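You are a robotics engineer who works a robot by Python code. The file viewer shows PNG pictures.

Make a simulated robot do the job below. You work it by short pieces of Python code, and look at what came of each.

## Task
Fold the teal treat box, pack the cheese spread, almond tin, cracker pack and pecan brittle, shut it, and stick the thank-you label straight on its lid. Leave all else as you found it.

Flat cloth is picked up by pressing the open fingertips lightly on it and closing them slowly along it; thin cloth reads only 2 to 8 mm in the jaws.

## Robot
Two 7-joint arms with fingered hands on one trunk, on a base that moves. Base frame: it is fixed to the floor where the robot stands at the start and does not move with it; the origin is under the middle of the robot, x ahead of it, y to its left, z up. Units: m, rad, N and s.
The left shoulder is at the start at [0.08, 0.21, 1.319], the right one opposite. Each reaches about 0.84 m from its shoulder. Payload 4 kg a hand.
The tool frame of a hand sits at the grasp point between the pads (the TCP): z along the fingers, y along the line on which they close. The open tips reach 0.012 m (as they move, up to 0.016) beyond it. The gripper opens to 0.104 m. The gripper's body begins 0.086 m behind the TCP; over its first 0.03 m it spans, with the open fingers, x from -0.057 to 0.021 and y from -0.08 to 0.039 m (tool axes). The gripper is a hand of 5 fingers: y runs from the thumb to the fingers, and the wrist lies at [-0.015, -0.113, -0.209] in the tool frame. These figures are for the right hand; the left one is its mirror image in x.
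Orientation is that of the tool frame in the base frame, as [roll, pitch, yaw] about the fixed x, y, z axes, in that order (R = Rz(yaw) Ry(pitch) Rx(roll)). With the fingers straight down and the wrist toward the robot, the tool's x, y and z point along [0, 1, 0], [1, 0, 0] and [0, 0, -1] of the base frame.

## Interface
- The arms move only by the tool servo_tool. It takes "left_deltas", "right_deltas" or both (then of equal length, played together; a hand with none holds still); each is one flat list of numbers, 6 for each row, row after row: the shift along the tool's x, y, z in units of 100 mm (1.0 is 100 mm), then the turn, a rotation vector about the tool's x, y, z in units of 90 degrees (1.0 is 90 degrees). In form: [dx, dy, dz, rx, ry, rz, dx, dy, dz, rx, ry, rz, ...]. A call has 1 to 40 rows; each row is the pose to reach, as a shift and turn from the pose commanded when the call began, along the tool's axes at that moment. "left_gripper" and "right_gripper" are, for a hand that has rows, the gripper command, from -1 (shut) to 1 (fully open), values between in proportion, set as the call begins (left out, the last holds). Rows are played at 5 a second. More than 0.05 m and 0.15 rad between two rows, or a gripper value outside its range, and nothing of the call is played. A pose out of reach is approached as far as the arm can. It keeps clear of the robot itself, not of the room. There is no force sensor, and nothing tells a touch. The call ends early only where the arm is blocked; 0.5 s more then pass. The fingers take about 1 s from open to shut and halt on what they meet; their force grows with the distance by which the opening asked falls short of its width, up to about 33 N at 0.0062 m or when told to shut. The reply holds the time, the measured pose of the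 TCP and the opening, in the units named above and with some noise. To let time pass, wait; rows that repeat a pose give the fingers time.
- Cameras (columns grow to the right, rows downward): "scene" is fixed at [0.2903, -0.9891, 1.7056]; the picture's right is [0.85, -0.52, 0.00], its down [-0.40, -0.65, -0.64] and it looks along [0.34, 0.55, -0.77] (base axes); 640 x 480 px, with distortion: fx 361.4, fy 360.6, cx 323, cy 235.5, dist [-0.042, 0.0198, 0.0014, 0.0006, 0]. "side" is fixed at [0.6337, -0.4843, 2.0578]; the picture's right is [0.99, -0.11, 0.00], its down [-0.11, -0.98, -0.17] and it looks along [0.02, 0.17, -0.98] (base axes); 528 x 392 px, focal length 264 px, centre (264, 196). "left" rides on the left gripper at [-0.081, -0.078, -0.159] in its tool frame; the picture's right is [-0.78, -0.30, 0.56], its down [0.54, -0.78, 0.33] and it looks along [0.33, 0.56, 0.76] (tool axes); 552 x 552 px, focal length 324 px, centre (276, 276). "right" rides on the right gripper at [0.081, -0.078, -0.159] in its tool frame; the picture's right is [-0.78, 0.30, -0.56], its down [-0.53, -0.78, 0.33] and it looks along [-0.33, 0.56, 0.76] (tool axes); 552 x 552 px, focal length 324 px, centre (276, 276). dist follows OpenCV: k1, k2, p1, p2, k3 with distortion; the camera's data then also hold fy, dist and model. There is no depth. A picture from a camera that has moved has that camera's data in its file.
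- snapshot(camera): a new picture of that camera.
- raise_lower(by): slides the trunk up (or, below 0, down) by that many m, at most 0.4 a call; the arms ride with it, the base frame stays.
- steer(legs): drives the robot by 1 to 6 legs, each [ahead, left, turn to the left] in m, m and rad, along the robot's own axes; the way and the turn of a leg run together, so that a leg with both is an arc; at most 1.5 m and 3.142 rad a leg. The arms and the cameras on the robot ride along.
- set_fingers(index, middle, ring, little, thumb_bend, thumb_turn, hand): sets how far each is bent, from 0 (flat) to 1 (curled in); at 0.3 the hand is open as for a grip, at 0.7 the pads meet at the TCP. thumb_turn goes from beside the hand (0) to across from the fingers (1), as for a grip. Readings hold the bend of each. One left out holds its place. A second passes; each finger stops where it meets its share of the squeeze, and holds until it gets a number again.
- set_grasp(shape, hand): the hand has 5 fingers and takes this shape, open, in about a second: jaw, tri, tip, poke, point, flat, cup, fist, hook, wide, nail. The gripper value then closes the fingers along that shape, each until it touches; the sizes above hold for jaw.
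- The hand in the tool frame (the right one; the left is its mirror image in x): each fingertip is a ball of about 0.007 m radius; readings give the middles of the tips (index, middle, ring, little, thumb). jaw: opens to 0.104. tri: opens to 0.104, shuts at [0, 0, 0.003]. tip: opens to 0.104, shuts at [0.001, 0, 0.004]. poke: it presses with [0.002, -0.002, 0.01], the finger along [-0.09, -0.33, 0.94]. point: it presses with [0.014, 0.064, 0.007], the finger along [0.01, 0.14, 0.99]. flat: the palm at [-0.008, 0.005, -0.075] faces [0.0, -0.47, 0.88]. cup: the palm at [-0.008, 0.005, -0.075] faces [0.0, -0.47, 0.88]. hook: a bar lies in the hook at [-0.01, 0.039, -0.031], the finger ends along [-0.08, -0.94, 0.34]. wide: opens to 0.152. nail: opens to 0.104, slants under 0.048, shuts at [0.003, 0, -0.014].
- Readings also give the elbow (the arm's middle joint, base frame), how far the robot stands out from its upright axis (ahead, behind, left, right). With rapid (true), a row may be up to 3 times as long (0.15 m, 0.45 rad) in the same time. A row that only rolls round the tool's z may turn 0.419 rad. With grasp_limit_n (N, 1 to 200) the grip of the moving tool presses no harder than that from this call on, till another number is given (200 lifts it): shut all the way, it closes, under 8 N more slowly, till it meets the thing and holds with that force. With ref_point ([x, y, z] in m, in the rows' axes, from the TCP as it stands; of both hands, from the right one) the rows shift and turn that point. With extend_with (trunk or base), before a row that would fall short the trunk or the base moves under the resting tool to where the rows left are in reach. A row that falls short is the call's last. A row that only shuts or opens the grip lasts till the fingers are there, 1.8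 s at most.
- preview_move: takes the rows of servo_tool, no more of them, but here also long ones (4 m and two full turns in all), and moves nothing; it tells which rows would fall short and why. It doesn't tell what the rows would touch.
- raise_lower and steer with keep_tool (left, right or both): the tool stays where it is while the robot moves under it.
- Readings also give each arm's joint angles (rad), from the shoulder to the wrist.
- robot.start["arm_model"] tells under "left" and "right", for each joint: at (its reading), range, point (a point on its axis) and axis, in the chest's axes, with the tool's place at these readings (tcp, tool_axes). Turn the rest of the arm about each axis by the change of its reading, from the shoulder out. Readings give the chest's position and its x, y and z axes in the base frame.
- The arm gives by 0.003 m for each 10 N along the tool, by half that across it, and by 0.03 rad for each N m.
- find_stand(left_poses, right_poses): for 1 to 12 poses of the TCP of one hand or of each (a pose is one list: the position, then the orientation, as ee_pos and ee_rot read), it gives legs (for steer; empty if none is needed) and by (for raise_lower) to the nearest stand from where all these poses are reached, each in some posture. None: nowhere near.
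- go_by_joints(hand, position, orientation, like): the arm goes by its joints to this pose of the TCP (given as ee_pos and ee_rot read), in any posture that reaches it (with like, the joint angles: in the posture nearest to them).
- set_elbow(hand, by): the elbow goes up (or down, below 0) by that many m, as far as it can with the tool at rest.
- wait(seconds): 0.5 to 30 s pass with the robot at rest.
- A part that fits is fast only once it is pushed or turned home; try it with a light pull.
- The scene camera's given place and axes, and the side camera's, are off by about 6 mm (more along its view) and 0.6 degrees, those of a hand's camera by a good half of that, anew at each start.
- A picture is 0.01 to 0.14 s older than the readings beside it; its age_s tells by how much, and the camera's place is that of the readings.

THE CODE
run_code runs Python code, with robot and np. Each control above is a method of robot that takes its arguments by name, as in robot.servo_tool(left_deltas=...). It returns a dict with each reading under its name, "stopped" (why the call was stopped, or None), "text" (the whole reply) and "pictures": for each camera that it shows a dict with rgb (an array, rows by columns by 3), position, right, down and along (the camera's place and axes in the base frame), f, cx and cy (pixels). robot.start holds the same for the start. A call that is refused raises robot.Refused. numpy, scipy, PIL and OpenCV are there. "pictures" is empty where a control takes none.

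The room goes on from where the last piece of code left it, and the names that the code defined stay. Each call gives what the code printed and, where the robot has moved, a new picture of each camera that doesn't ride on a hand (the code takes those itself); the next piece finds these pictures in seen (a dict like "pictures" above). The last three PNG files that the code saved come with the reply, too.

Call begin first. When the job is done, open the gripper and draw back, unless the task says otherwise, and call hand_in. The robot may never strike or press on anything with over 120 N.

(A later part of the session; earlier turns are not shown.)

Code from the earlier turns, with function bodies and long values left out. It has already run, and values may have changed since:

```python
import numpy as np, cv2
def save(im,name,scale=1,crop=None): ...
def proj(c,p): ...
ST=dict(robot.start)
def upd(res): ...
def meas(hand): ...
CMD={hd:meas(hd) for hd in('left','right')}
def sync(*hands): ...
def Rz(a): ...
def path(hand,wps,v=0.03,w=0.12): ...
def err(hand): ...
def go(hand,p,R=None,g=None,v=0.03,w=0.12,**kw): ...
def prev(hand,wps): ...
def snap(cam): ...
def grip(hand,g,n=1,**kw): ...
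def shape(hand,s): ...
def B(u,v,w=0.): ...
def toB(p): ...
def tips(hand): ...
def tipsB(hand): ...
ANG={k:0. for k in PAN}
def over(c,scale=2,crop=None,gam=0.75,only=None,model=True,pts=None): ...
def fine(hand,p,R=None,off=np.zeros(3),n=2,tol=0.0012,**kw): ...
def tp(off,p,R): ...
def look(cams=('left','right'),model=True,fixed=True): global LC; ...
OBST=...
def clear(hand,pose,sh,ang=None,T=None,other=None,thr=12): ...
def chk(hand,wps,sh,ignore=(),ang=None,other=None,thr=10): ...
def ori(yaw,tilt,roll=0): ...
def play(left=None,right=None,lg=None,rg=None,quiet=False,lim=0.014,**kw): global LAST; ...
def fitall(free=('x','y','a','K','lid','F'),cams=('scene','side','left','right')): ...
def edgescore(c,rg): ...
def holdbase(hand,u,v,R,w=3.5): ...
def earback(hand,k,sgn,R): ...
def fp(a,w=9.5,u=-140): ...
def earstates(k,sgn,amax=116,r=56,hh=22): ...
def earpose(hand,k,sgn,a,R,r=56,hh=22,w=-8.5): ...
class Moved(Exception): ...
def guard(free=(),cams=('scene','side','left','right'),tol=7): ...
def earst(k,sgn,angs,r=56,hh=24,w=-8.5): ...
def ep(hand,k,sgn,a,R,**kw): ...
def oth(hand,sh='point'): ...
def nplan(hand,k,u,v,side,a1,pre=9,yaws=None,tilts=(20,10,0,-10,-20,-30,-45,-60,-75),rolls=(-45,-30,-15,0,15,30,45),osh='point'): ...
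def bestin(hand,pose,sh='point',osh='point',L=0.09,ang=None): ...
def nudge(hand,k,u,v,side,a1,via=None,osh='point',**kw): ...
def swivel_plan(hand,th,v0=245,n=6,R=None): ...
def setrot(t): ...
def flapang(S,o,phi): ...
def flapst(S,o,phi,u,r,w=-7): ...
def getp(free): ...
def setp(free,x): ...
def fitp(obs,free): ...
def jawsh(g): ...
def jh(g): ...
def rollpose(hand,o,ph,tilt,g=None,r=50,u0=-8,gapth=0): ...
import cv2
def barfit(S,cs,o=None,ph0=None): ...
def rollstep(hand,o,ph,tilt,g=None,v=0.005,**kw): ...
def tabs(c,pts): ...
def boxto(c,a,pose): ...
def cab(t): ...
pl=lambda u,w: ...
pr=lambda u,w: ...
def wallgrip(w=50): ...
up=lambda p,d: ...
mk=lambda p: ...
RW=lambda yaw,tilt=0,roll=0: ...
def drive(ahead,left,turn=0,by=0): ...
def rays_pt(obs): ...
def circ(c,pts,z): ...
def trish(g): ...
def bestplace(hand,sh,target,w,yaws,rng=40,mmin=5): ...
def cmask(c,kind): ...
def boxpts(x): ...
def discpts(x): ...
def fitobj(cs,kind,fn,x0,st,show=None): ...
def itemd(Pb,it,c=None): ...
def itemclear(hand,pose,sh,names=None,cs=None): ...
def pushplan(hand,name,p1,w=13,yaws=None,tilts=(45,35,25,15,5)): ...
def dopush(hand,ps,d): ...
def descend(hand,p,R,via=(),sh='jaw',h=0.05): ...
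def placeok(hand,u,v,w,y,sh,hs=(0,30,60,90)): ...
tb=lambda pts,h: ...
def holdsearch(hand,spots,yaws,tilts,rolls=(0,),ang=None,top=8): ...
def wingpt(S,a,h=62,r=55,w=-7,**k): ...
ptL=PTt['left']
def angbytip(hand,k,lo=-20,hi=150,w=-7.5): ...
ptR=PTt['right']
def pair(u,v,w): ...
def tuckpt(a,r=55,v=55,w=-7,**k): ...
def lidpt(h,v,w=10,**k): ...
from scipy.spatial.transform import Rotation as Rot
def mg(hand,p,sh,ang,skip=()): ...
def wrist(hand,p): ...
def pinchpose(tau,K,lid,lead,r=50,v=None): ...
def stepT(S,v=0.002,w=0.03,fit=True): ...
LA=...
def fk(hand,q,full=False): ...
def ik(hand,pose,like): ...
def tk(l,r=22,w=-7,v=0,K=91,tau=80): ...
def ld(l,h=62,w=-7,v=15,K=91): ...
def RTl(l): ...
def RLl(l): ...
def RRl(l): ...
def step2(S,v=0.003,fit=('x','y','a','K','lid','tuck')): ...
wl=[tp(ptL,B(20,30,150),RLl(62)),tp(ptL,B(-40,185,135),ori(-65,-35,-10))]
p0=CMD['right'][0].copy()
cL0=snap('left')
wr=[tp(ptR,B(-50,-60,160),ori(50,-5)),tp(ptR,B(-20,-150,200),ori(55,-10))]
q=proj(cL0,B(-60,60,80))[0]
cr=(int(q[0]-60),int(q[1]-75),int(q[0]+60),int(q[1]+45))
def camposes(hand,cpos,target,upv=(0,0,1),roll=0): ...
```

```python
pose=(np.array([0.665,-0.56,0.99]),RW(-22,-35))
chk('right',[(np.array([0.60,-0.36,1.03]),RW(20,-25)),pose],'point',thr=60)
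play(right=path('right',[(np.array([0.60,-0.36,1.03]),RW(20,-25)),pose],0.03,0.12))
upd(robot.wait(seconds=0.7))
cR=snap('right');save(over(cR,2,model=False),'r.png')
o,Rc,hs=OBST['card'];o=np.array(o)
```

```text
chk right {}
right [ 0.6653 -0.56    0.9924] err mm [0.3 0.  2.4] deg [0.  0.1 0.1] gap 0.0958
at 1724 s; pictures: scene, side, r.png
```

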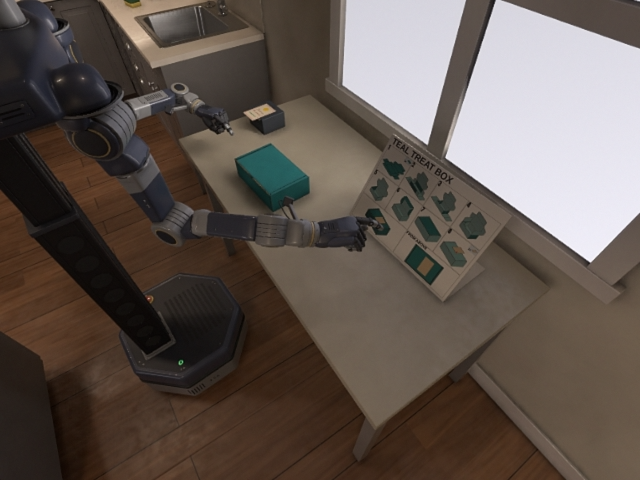

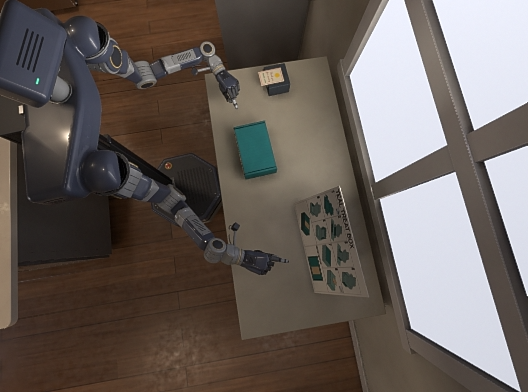

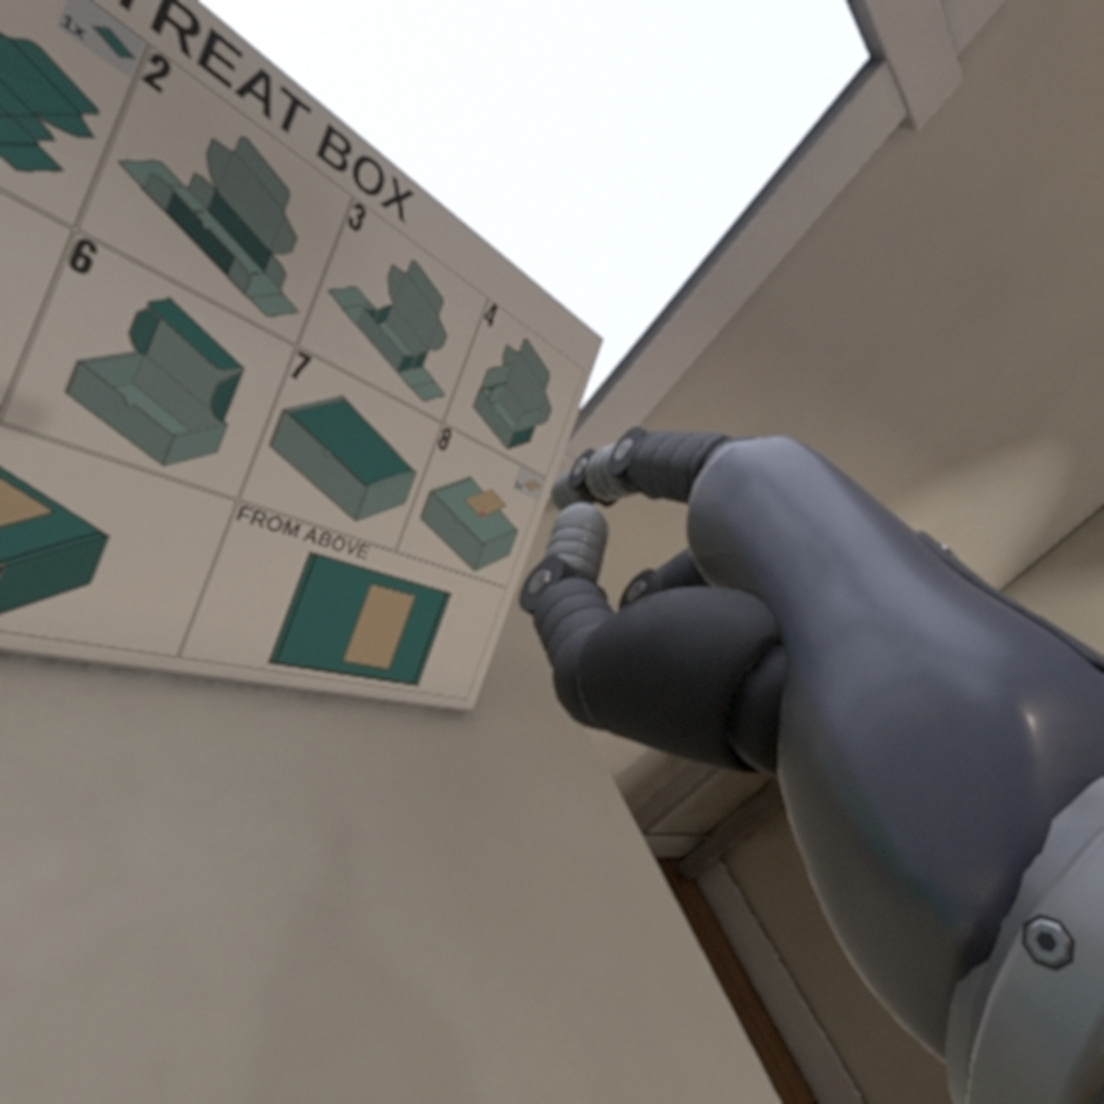

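```python
src=np.float32([[311,554],[450,594],[419,684],[270,661]])/2-0.25
dst=np.float32([[0,0],[241,0],[241,155],[0,155]])*3+60
H=cv2.getPerspectiveTransform(src,dst)
im=cv2.warpPerspective(cR['rgb'],H,(241*3+120,155*3+120),flags=cv2.INTER_CUBIC)
f=im.astype(float);tan=((f[...,0]-f[...,2])>28)&(f[...,0]>f[...,1]+12);teal=(f[...,1]-f[...,0])>12
def ext(m):
    xs=np.where(m.sum(0)>m.sum(0).max()/2)[0];ys=np.where(m.sum(1)>m.sum(1).max()/2)[0];return np.array([xs[0],xs[-1],ys[0],ys[-1]])/3
eb=ext(teal|tan);el=ext(tan);print(eb,el,'size',el[1]-el[0],el[3]-el[2],'box',eb[1]-eb[0],eb[3]-eb[2],'off right',(el[0]+el[1]-eb[0]-eb[1])/2,'off down',(el[2]+el[3]-eb[2]-eb[3])/2)
save(im,'r.png')
```

```text
[ 21.     253.6667  20.6667 173.3333] [123.3333 194.      41.     155.3333] size 70.66666666666667 114.33333333333334 box 232.66666666666666 152.66666666666669 off right 21.33333333333333 off down 1.1666666666666714
at 1724 s; pictures: r.png
```

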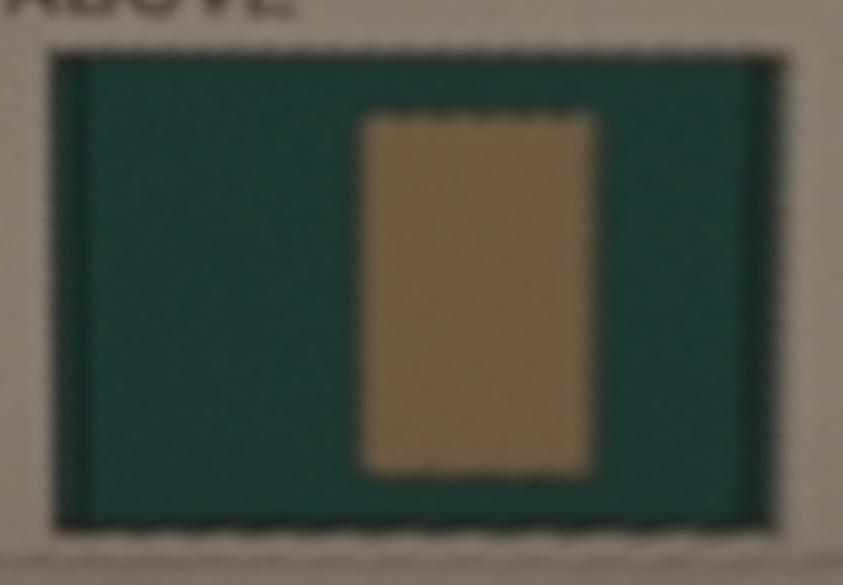

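```python
play(right=path('right',[(np.array([0.58,-0.40,1.03]),RW(10,-25)),tp(ptR,B(-40,-170,190),ori(55,-10))],0.03,0.12))
DA=6.5;D0=np.array([0.710,0.303,0.0])
def D(u,v,z): return D0+Rz(DA)@np.array([u,v,0])/1000+[0,0,z]
def RDp(yaw,tilt,roll=0): return RW(DA+yaw,tilt,roll)
wl=[(np.array([0.56,0.22,0.98]),RW(-30,-30)),(D(-110,20,1.0),RDp(0,-25))]
chk('left',wl,'point',thr=40)
play(left=path('left',wl,0.025,0.1))
shape('left','tri');grip('left',-0.4,3,grasp_limit_n=12)
upd(robot.wait(seconds=0.5))
c1=snap('left');save(over(c1,2,model=False),'l1.png')
pose=(D(-70,0,0.885),RDp(0,-58))
print(clear('left',pose,trish(-0.4),thr=50));prev('left',[pose])
```

```text
right [ 0.6084 -0.2795  0.9776] err mm [-0.   0.8 -0.6] deg [-0.2 -0.1  0. ] gap 0.0958
chk left {}
left [0.5971 0.3117 0.9997] err mm [-1.3  1.3 -0.3] deg [0.  0.2 0. ] gap 0.0959
{}
every row is in reach
left fingertips at the last pose, as now bent (base frame): [[0.657, 0.289, 0.904], [0.654, 0.307, 0.903], [0.588, 0.316, 0.91], [0.58, 0.326, 0.912], [0.631, 0.296, 0.865]]
at 1734 s; pictures: scene, side, l1.png
```

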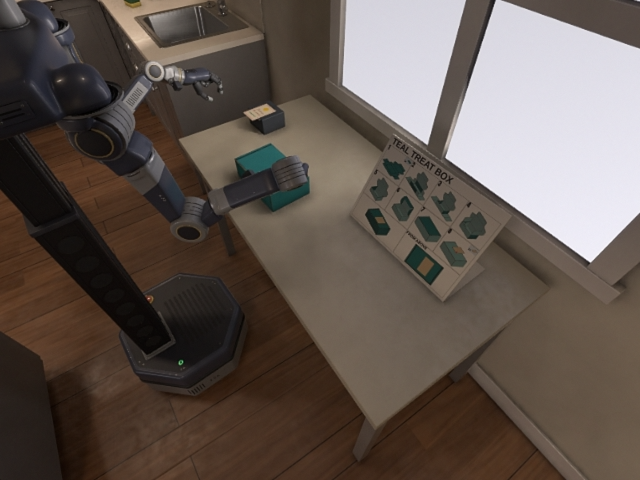

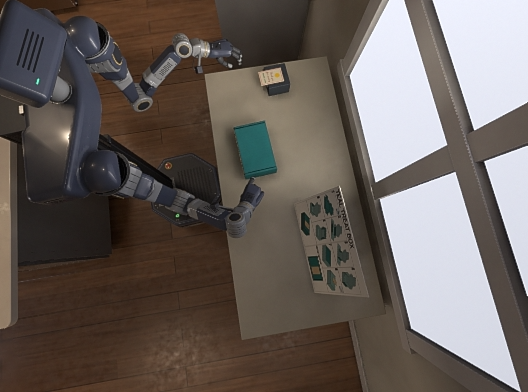

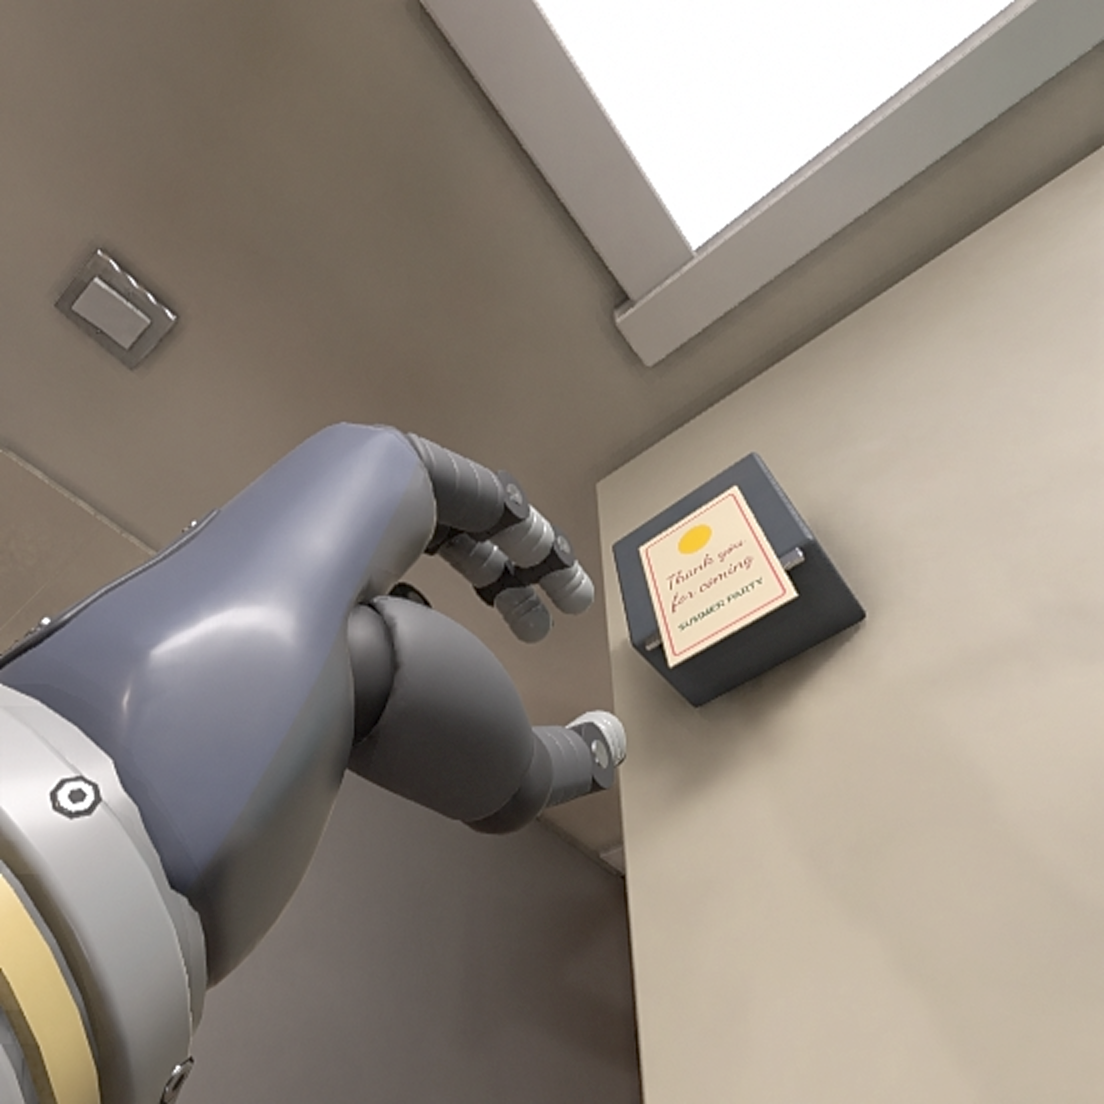

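```python
ps=(D(-10,-95,0.93),RDp(25,-42))
chk('left',[ps],trish(-0.4),thr=40)
play(left=path('left',[ps],0.02,0.1));upd(robot.wait(seconds=0.5))
c2=snap('left');save(over(c2,2,model=False),'l2.png')
chk('left',[(D(-75,-40,0.92),RDp(10,-50)),pose],trish(-0.4),thr=40)
play(left=path('left',[(D(-75,-40,0.92),RDp(10,-50)),pose],0.015,0.1));upd(robot.wait(seconds=0.5))
c3=snap('left');save(over(c3,2,model=False),'l3.png')
print(toB(ST['left_elbow']),ST['left_joint angles'])
```

```text
chk left {}
left [0.7104 0.2096 0.9318] err mm [-0.4  2.1  1.8] deg [0.1 0.  0.1] gap 0.0312
chk left {}
left [0.6377 0.2951 0.8874] err mm [-2.7  0.   2.4] deg [-0.1 -0.  -0. ] gap 0.0312
[-419.81    466.6895  282.9   ] [1.407, 0.709, -2.222, 1.22, -1.841, -0.869, 2.709]
at 1740 s; pictures: scene, side, l2.png, l3.png
```

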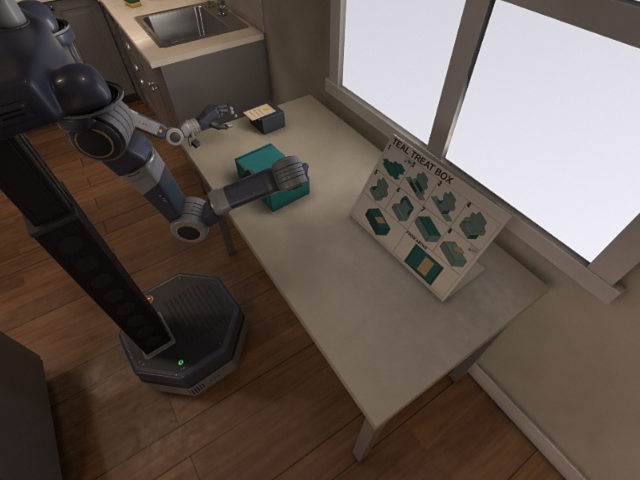

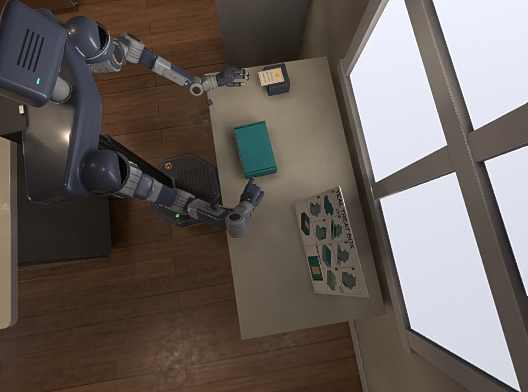

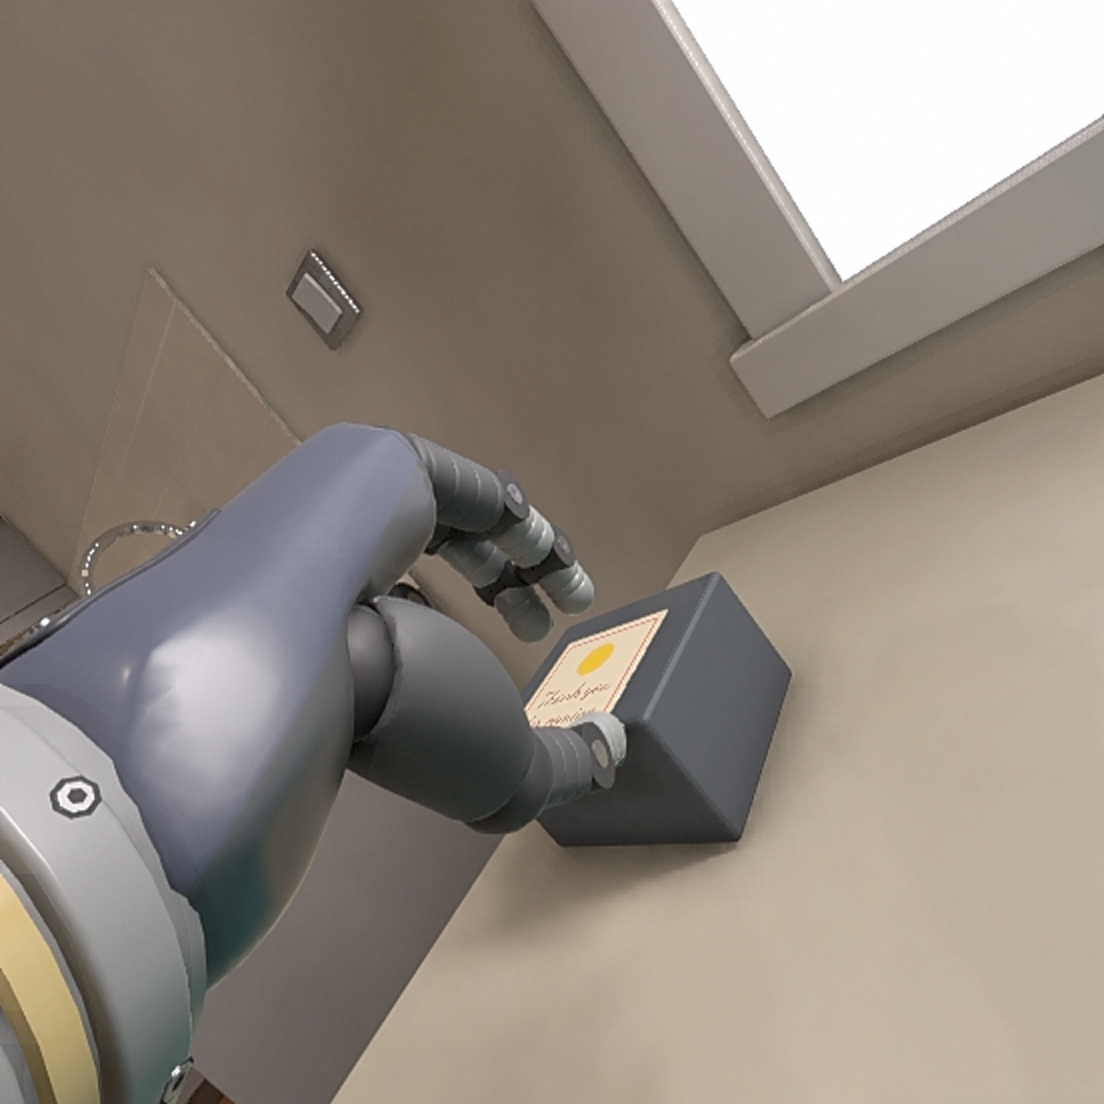

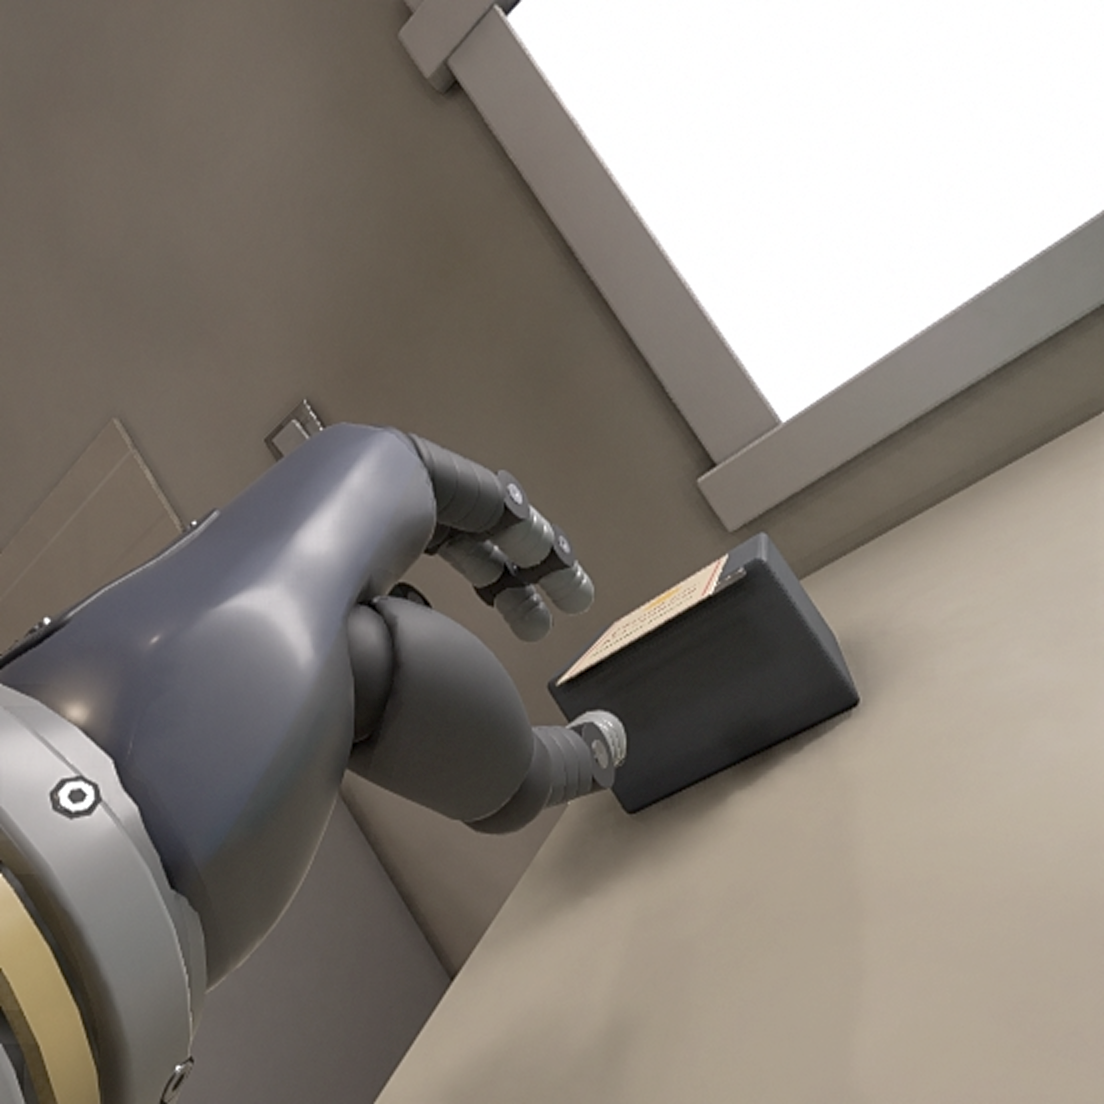

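```python
def toD(p): return np.r_[(Rz(DA).T@(np.array(p)-D0))[:2]*1000,p[2]*1000]
LBc={}
for nm,ob in dict(FL=[(c1,(669,667)),(c3,(556,685))],FR=[(c1,(798,596)),(c3,(713,593))],BR=[(c1,(737,486)),(c2,(668,610)),(c3,(727,555))],BL=[(c1,(639,547)),(c2,(571,644))],
   dBFR=[(c1,(866,617)),(c2,(741,841)),(c3,(859,703))],dBFL=[(c1,(696,706)),(c2,(559,847)),(c3,(631,814))],dTFR=[(c1,(815,540)),(c2,(645,721)),(c3,(762,557))],dTBR=[(c1,(754,452)),(c2,(718,572)),(c3,(764,533))],bar=[(c1,(801,553)),(c3,(744,570))]).items():
    p=rays_pt(ob);p=p[0] if isinstance(p,tuple) else p;LBc[nm]=p;print(nm,np.round(p,4),np.round(toD(p),1))
```

```text
FL [0.7082 0.3448 0.8747] [  3.   41.7 874.7]
FR [0.7158 0.2677 0.8746] [  1.7 -35.7 874.6]
BR [0.8273 0.2809 0.8752] [114.  -35.2 875.2]
BL [0.8203 0.3572 0.8751] [115.7  41.3 875.1]
dBFR [0.7507 0.2514 0.801 ] [ 34.6 -55.9 801. ]
dBFL [0.736  0.3663 0.8024] [ 33.   59.9 802.4]
dTFR [0.7496 0.2504 0.8728] [ 33.4 -56.7 872.8]
dTBR [0.856  0.2635 0.8729] [140.6 -55.7 872.9]
bar [0.7456 0.2594 0.8729] [ 30.4 -47.4 872.9]
at 1740 s; pictures: none, as the robot has not moved
```

```python
RG=RDp(0,-62)
def lp_(u,z,v=3.0,R=None): return tp(np.array([0,0,0.003]),D(u,v,z),RG if R is None else R)
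route=[lp_(-30,0.876),lp_(13,0.875),lp_(25,0.925),lp_(0,0.99),(B(-60,100,200),ori(0,-62)),(B(-49,-20,170),ori(0,-62)),(B(-49,-20,92),ori(0,-62)),(B(-110,-20,100),ori(0,-62))]
for p in route[:2]+route[-2:]: print(clear('left',p,trish(-0.6),thr=40))
prev('left',route)
for p in (route[1],route[-2]):
    for like in ([0.3,0.5,-0.5,1.3,0.8,0.8,-0.8],[0.0,0.4,0.3,1.3,-0.8,0.8,0.8]):
        q=ik('left',p,np.array(like));print(np.round(q,2),np.round(toB(fk('left',q,True)[2][3])))
```

```text
{'idx3/disp': 16, 'mid3/disp': 16, 'mid2/disp': 26, 'idx2/disp': 26, 'wrist/table': 28, 'th3/disp': 28, 'fore/table': 36}
{'th3/disp': -15, 'th2/disp': 0, 'idx3/disp': 7, 'mid3/disp': 7, 'mid2/disp': 16, 'idx2/disp': 16, 'ring2/disp': 18, 'ring3/disp': 19, 'wrist/table': 27, 'lit2/disp': 29, 'ring1/disp': 30, 'lit3/disp': 30, 'th1/disp': 30, 'mid1/disp': 33, 'idx1/disp': 33, 'fore/table': 35, 'lit1/disp': 37}
{'th2/tuck': -11, 'th2/lid': -10, 'th2/F': -9, 'th3/tuck': -9, 'th3/lid': -8, 'th3/F': -5, 'th1/F': 14, 'idx3/lid': 15, 'mid3/lid': 15, 'ring2/lid': 16, 'ring2/tuck': 16, 'ring2/F': 17, 'ring3/lid': 17, 'ring3/tuck': 17, 'ring3/F': 18, 'th1/lid': 18, 'th1/tuck': 19, 'mid2/lid': 24, 'idx2/lid': 24, 'lit2/F': 25, 'lit2/lid': 25, 'lit2/tuck': 25, 'lit3/F': 26, 'lit3/lid': 26, 'lit3/tuck': 26, 'idx3/tuck': 32, 'mid3/tuck': 32, 'mid2/tuck': 34, 'idx2/tuck': 34, 'ring1/tuck': 35, 'ring1/lid': 36, 'idx3/F': 38, 'mid3/F': 38, 'ring1/F': 40, 'lit1/tuck': 40}
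{'th3/F': 30, 'idx3/F': 32, 'mid3/F': 32, 'idx3/lid': 32, 'mid3/lid': 32, 'idx3/tuck': 32, 'mid3/tuck': 32, 'th3/lid': 34, 'th3/tuck': 34}
every row is in reach
left fingertips at the last pose, as now bent (base frame): [[0.553, -0.084, 0.919], [0.551, -0.066, 0.918], [0.483, -0.058, 0.92], [0.475, -0.048, 0.923], [0.53, -0.078, 0.879]]
[ 0.89  0.38 -1.12  0.8   0.36  0.72  0.04] [-386.  359.  219.]
[-0.    0.28  0.45  0.8  -0.68  0.77  0.47] [-373.  258.  207.]
[-0.52  0.21 -0.75  0.96  1.41  1.3  -1.04] [-389.  254.  204.]
[-1.15  0.17  0.1   0.96  1.16  1.18 -1.01] [-427.  237.  201.]
at 1740 s; pictures: scene, side
```

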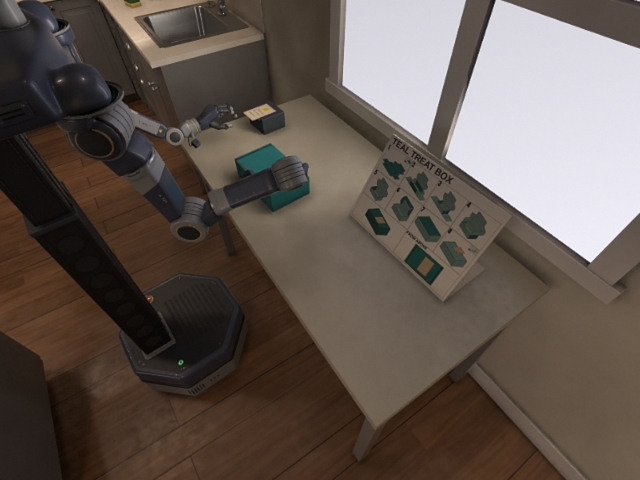

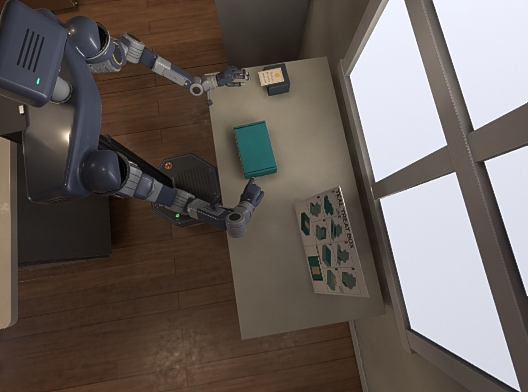

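```python
ph=(np.array([0.64,0.32,1.07]),RG)
play(left=path('left',[ph],0.025,0.1))
print(ST['left_joint angles'])
q1=ik('left',ph,np.array([0.3,0.4,-0.2,1.7,0.0,0.3,0.0]));print(np.round(q1,2))
q0=np.array(ST['left_joint angles'])
for s in np.linspace(0,1,6):
    p,R,J=fk('left',q0+(q1-q0)*s,True);print(np.round(p,2),np.round(J[3],2))
```

```text
left [0.6381 0.3226 1.0705] err mm [-1.9  2.6  0.5] deg [ 0.2 -0.1 -0.1] gap 0.0312
[1.632, 0.922, -2.04, 1.765, -1.55, -0.546, 2.381]
[ 0.44 -0.04  0.    1.76 -1.53  0.44  1.6 ]
[0.64 0.32 1.07] [0.12 0.4  1.13]
[0.69 0.29 1.17] [0.17 0.37 1.08]
[0.71 0.27 1.22] [0.2  0.31 1.04]
[0.71 0.29 1.22] [0.21 0.25 1.01]
[0.69 0.3  1.16] [0.19 0.19 1.  ]
[0.64 0.32 1.07] [0.15 0.15 1.  ]
at 1742 s; pictures: scene, side
```

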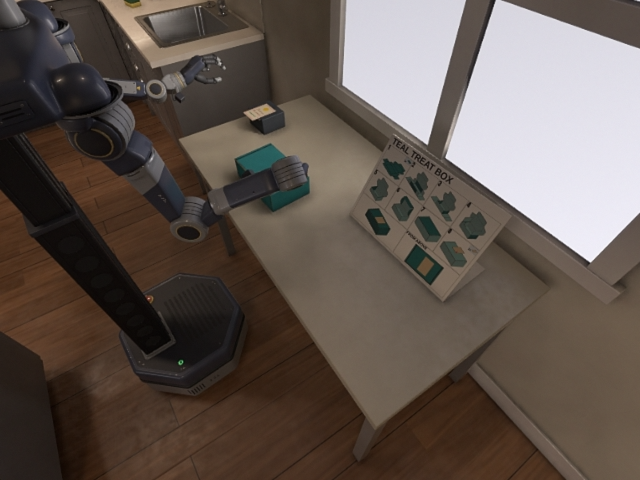

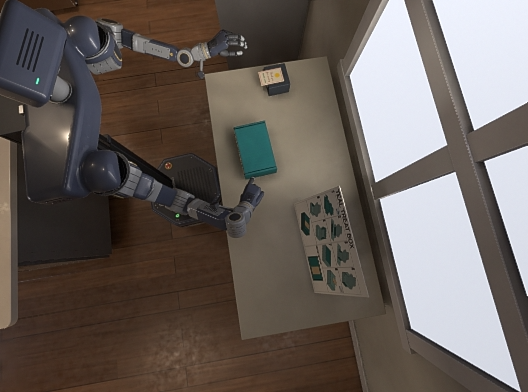

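```python
ph2=(np.array([0.66,0.30,1.04]),RDp(0,-75))
q1=ik('left',ph2,np.array([0.6,0.3,-0.6,1.5,0.0,0.5,0.2]));print(np.round(q1,2))
zs=[fk('left',q0+(q1-q0)*s)[0] for s in np.linspace(0,1,8)];print(np.round(zs,2).tolist())
assert min(z[2] for z in zs)>1.0
r=upd(robot.go_by_joints(hand='left',position=ph2[0].tolist(),orientation=Rot.from_matrix(ph2[1]).as_euler('xyz').tolist(),like=q1.tolist()));print(r['stopped'])
sync('left');print(ST['left_joint angles'])
play(left=path('left',[lp_(-60,0.93),lp_(-35,0.877)],0.02,0.1))
print(ST['left_joint angles'])
upd(robot.wait(seconds=0.5))
c4=snap('left')
im=over(c4,2,model=False)
for k in ('FL','FR','BR','BL'):
    q=proj(c4,LBc[k])[0]*2;cv2.circle(im,(int(q[0]),int(q[1])),4,(0,255,0),1)
save(im,'l.png');print(np.round([toD(t) for t in tips('left')],1))
```

```text
[ 0.75 -0.01 -0.41  1.46 -0.59  0.61  0.63]
[[0.64, 0.32, 1.07], [0.68, 0.31, 1.09], [0.7, 0.3, 1.1], [0.72, 0.29, 1.11], [0.72, 0.28, 1.11], [0.72, 0.28, 1.1], [0.7, 0.28, 1.07], [0.66, 0.3, 1.04]]
None
[1.464, 0.756, -2.054, 1.47, -1.941, -0.874, 2.665]
left [0.6709 0.3031 0.8757] err mm [-1.4  1.4 -2.7] deg [-0.  -0.1 -0.4] gap 0.0319
[1.204, 0.642, -2.046, 0.977, -1.958, -0.946, 2.864]
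[[-25.3  -4.7 894.4]
 [-24.5  13.7 893.3]
 [-91.8  29.4 895.2]
 [-97.8  40.5 897.4]
 [-46.8   4.  853.4]]
at 1746 s; pictures: scene, side, l.png
```

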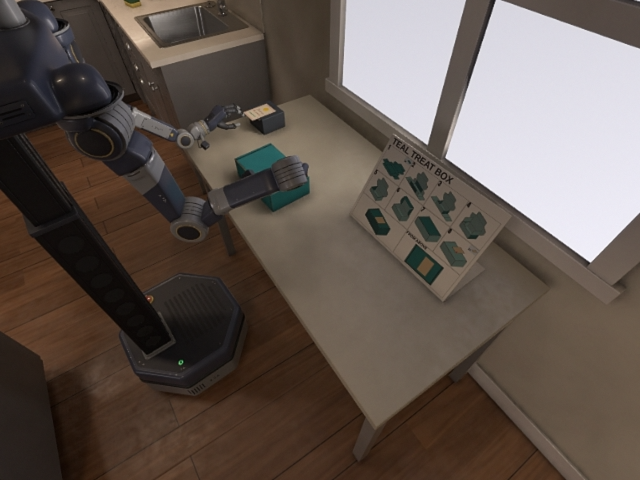

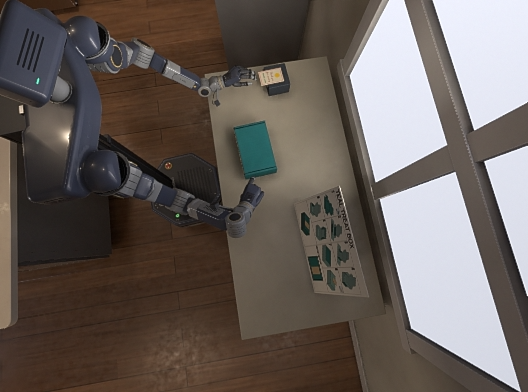

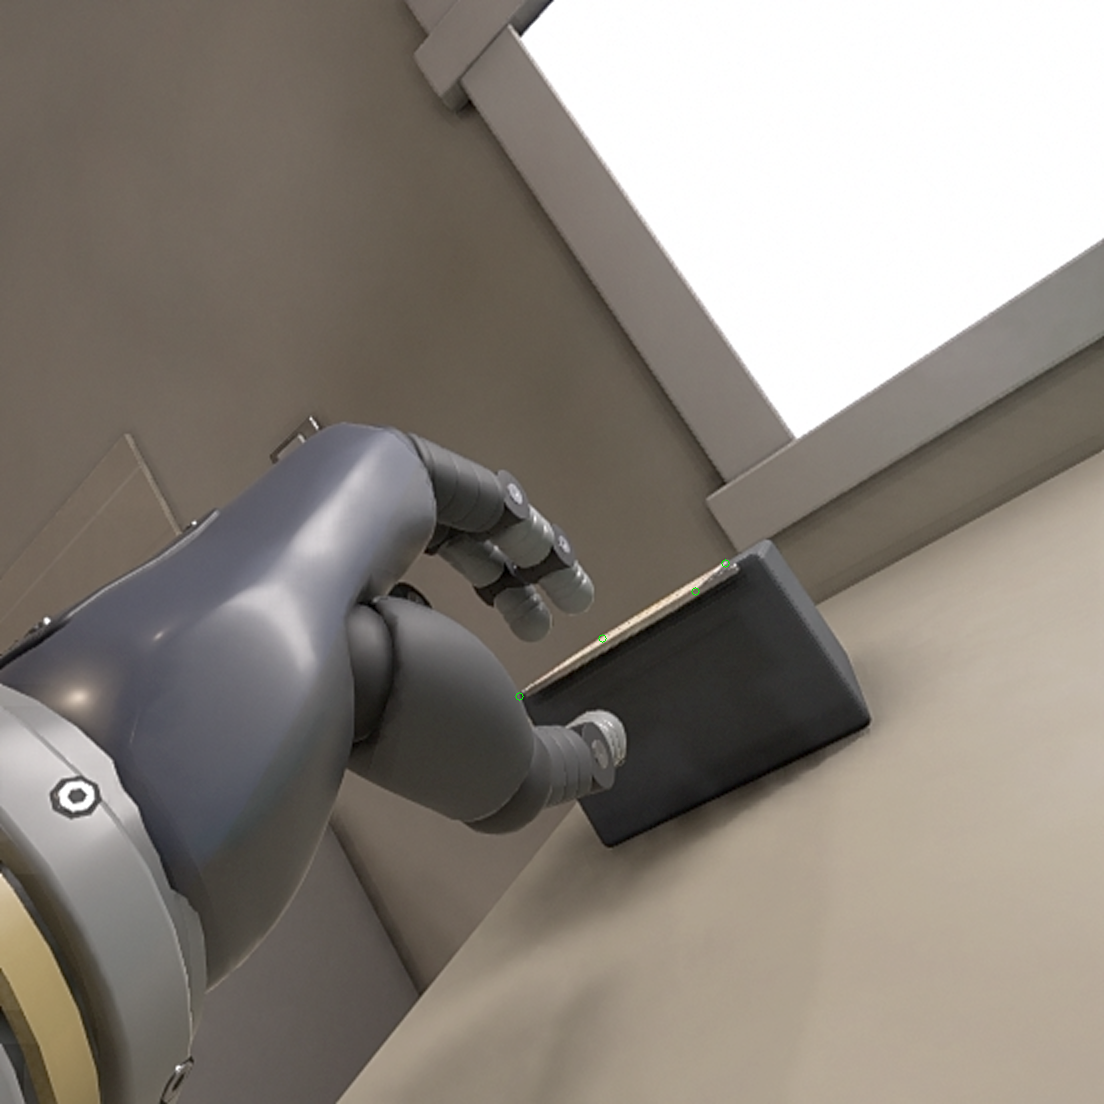

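```python
off3=np.array([0,0,0.003])
grip('left',-0.55,2)
print(fine('left',D(-10,3,0.8747),RG,off3,v=0.008))
fine('left',D(15,3,0.8747),RG,off3,v=0.004,n=3,tol=0.0009)
upd(robot.wait(seconds=0.5))
print(np.round([toD(t) for t in tips('left')],1)[[0,1,4]])
c5=snap('left');save(over(c5,3,(150,180,500,480),model=False),'l1.png')
grip('left',-0.85,3,grasp_limit_n=10)
grip('left',-1,5)
upd(robot.wait(seconds=0.5))
print(np.round([toD(t) for t in tips('left')],1)[[0,1,4]],ST['left_finger_gap'],err('left'))
c6=snap('left');save(over(c6,3,(150,180,500,480),model=False),'l2.png')
c=snap('scene');q=proj(c,D(40,0,0.87))[0];a=over(c,7,(int(q[0]-50),int(q[1]-40),int(q[0]+50),int(q[1]+40)),model=False)
c=snap('side');q=proj(c,D(40,0,0.87))[0];b=over(c,7,(int(q[0]-50),int(q[1]-40),int(q[0]+50),int(q[1]+40)),model=False)
save(np.hstack([a,b]),'s.png')
```

```text
[ 94.4727 341.9326  75.6982]
[[ 24.8  -2.9 889.6]
 [ 25.2  12.9 891.2]
 [  6.3   4.9 856.9]]
[[ 19.3  -5.5 882.8]
 [ 19.2  10.8 882.5]
 [ 11.4   3.6 871.4]] 0.0007 (array([ 0.0003, -0.0008,  0.0004]), array([ 0.0599, -0.5403, -0.3577]))
at 1757 s; pictures: scene, side, l1.png, l2.png, s.png
```

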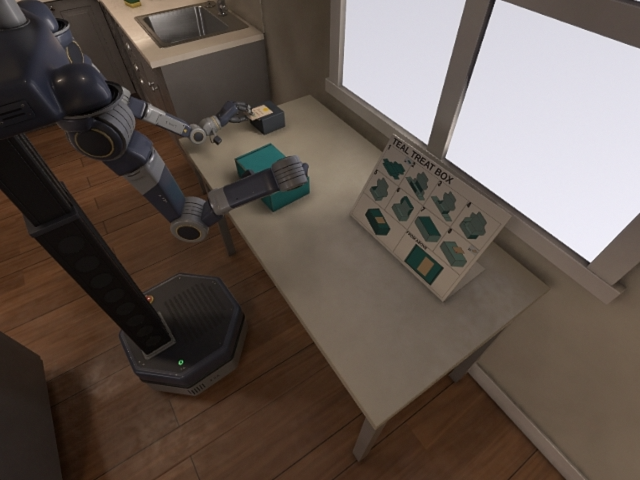

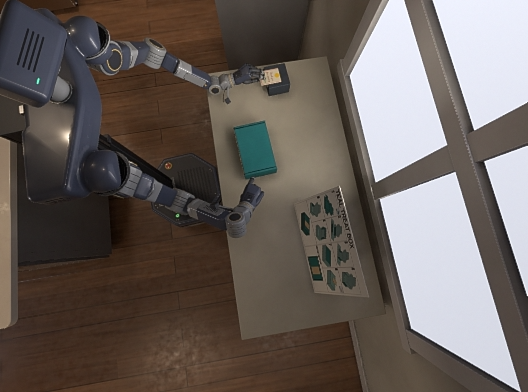

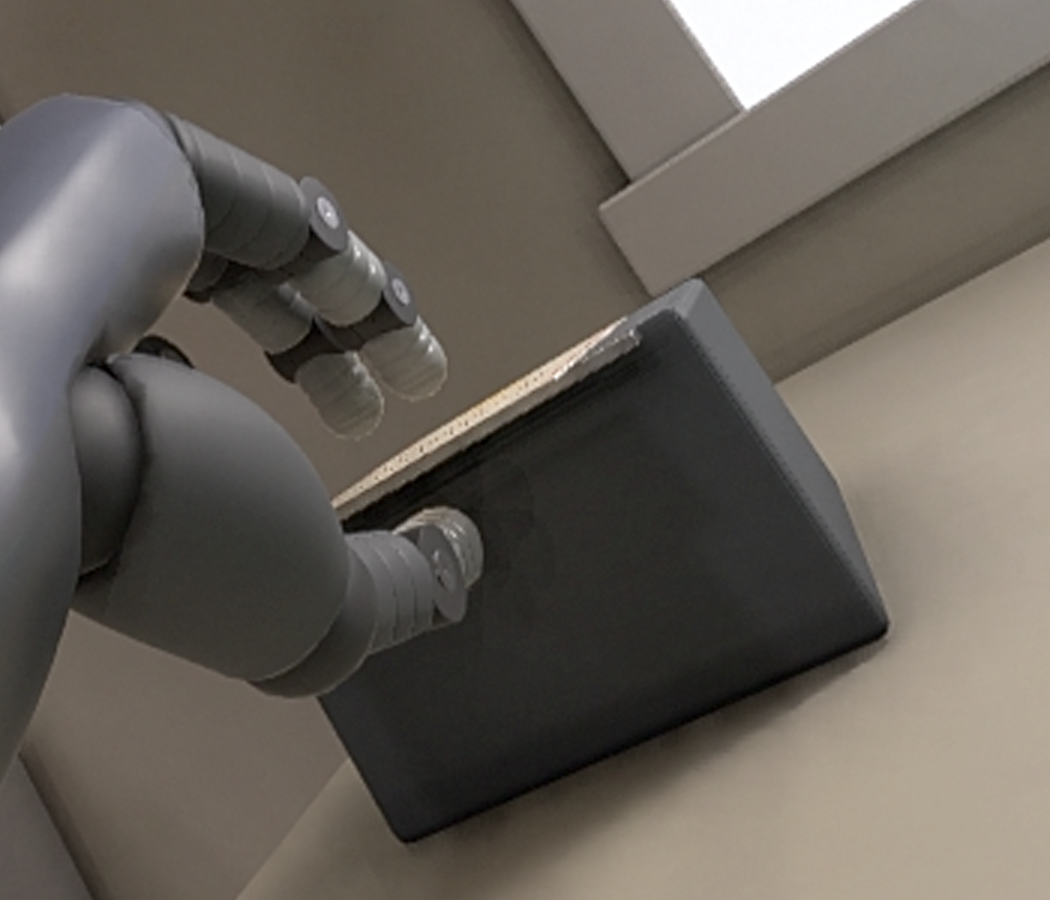

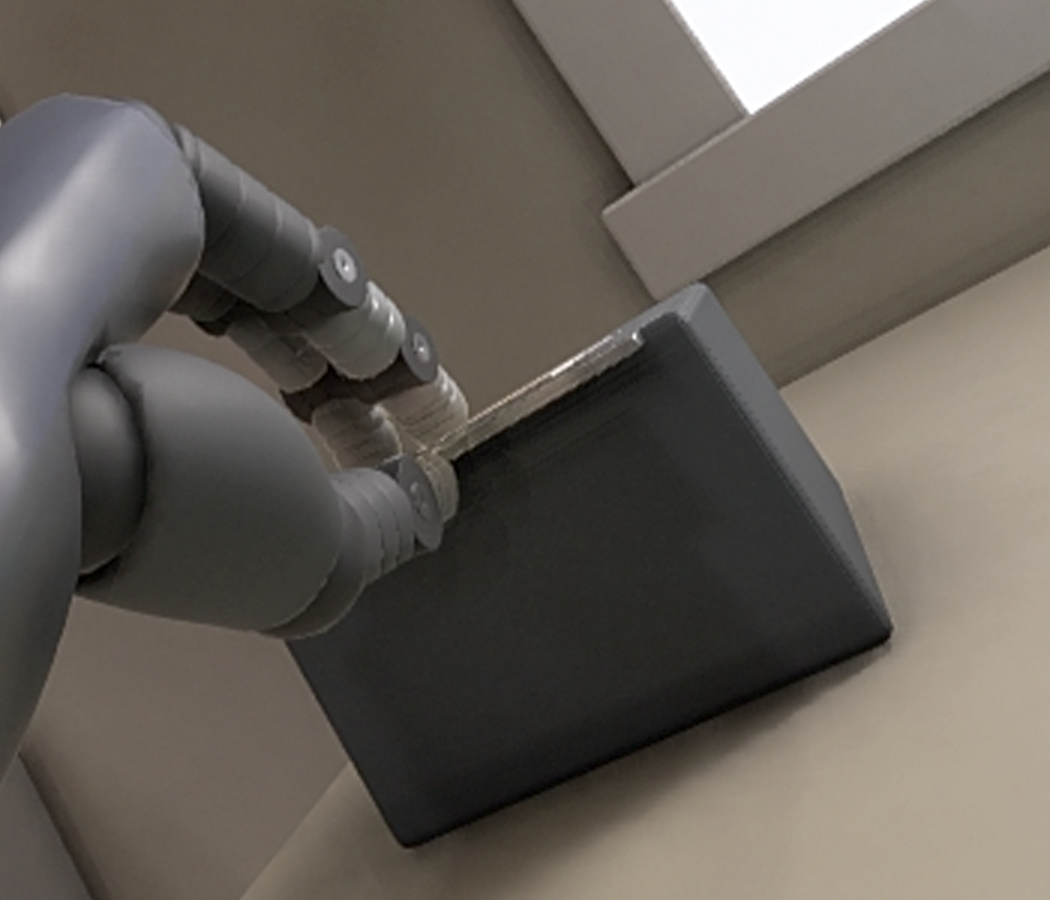

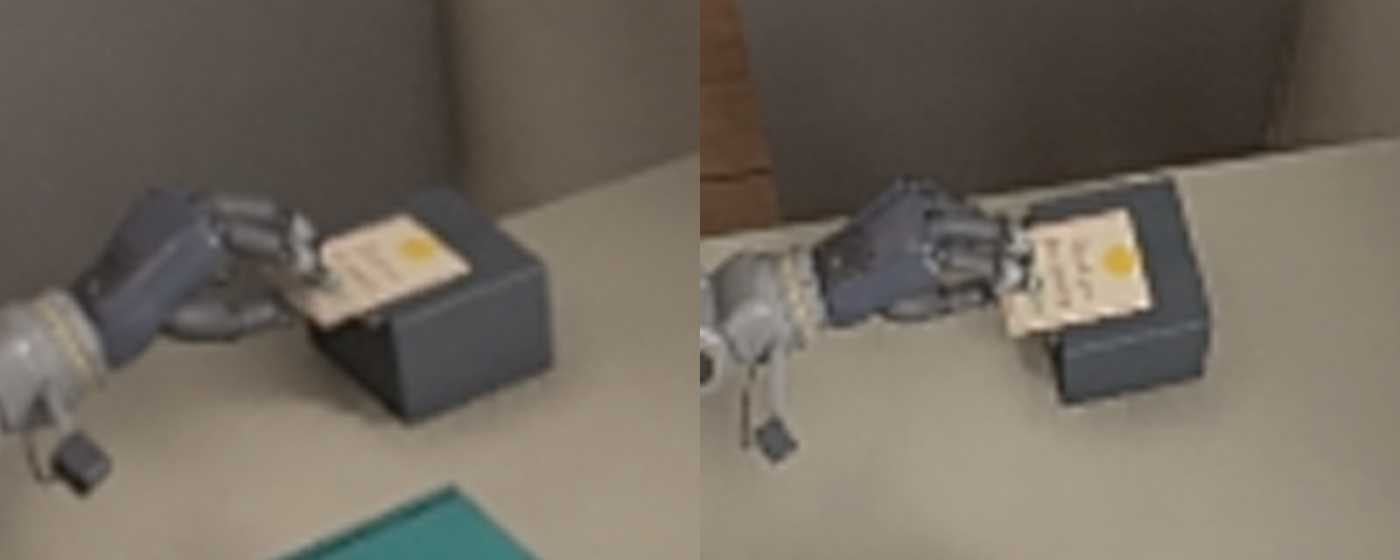

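```python
pG=CMD['left'][0].copy()
def arcL(th): return pG+Rz(DA)@np.array([0.1*(1-np.cos(np.radians(th))),0,0.1*np.sin(np.radians(th))])
def lookL(P=None,n=3):
    P=meas('left')[0]+Rz(DA)@np.array([0.03,0,0]) if P is None else P
    c=snap('left');save(over(c,3,(150,180,520,500),model=False),'l.png')
    ims=[]
    for k in ('scene','side'):
        cc=snap(k);q=proj(cc,P)[0];ims.append(over(cc,7,(int(q[0]-50),int(q[1]-40),int(q[0]+50),int(q[1]+40)),model=False))
    save(np.hstack(ims),'s.png');return c
for th in (2.5,5,7):
    go('left',arcL(th),v=0.0015,quiet=True);upd(robot.wait(seconds=0.5))
    print(th,np.round(err('left')[0]*1000,1),np.round(err('left')[1],2),ST['left_finger_gap'],np.round([toD(t) for t in tips('left')],1)[[0,4]].tolist())
c7=lookL()
```

```text
2.5 [-0.2  0.4 -0.2] [ 0.04 -0.37 -0.36] 0.0008 [[18.6, -4.1, 885.5], [11.3, 4.7, 875.2]]
5 [-0.3 -1.4  0.6] [ 0.03 -0.26 -0.3 ] 0.0006 [[18.5, -5.0, 890.4], [11.3, 2.8, 880.3]]
7 [-1.  -0.5 -0.8] [ 0.02 -0.14 -0.3 ] 0.0002 [[18.2, -4.0, 892.5], [11.0, 3.9, 882.4]]
at 1762 s; pictures: scene, side, l.png, s.png
```

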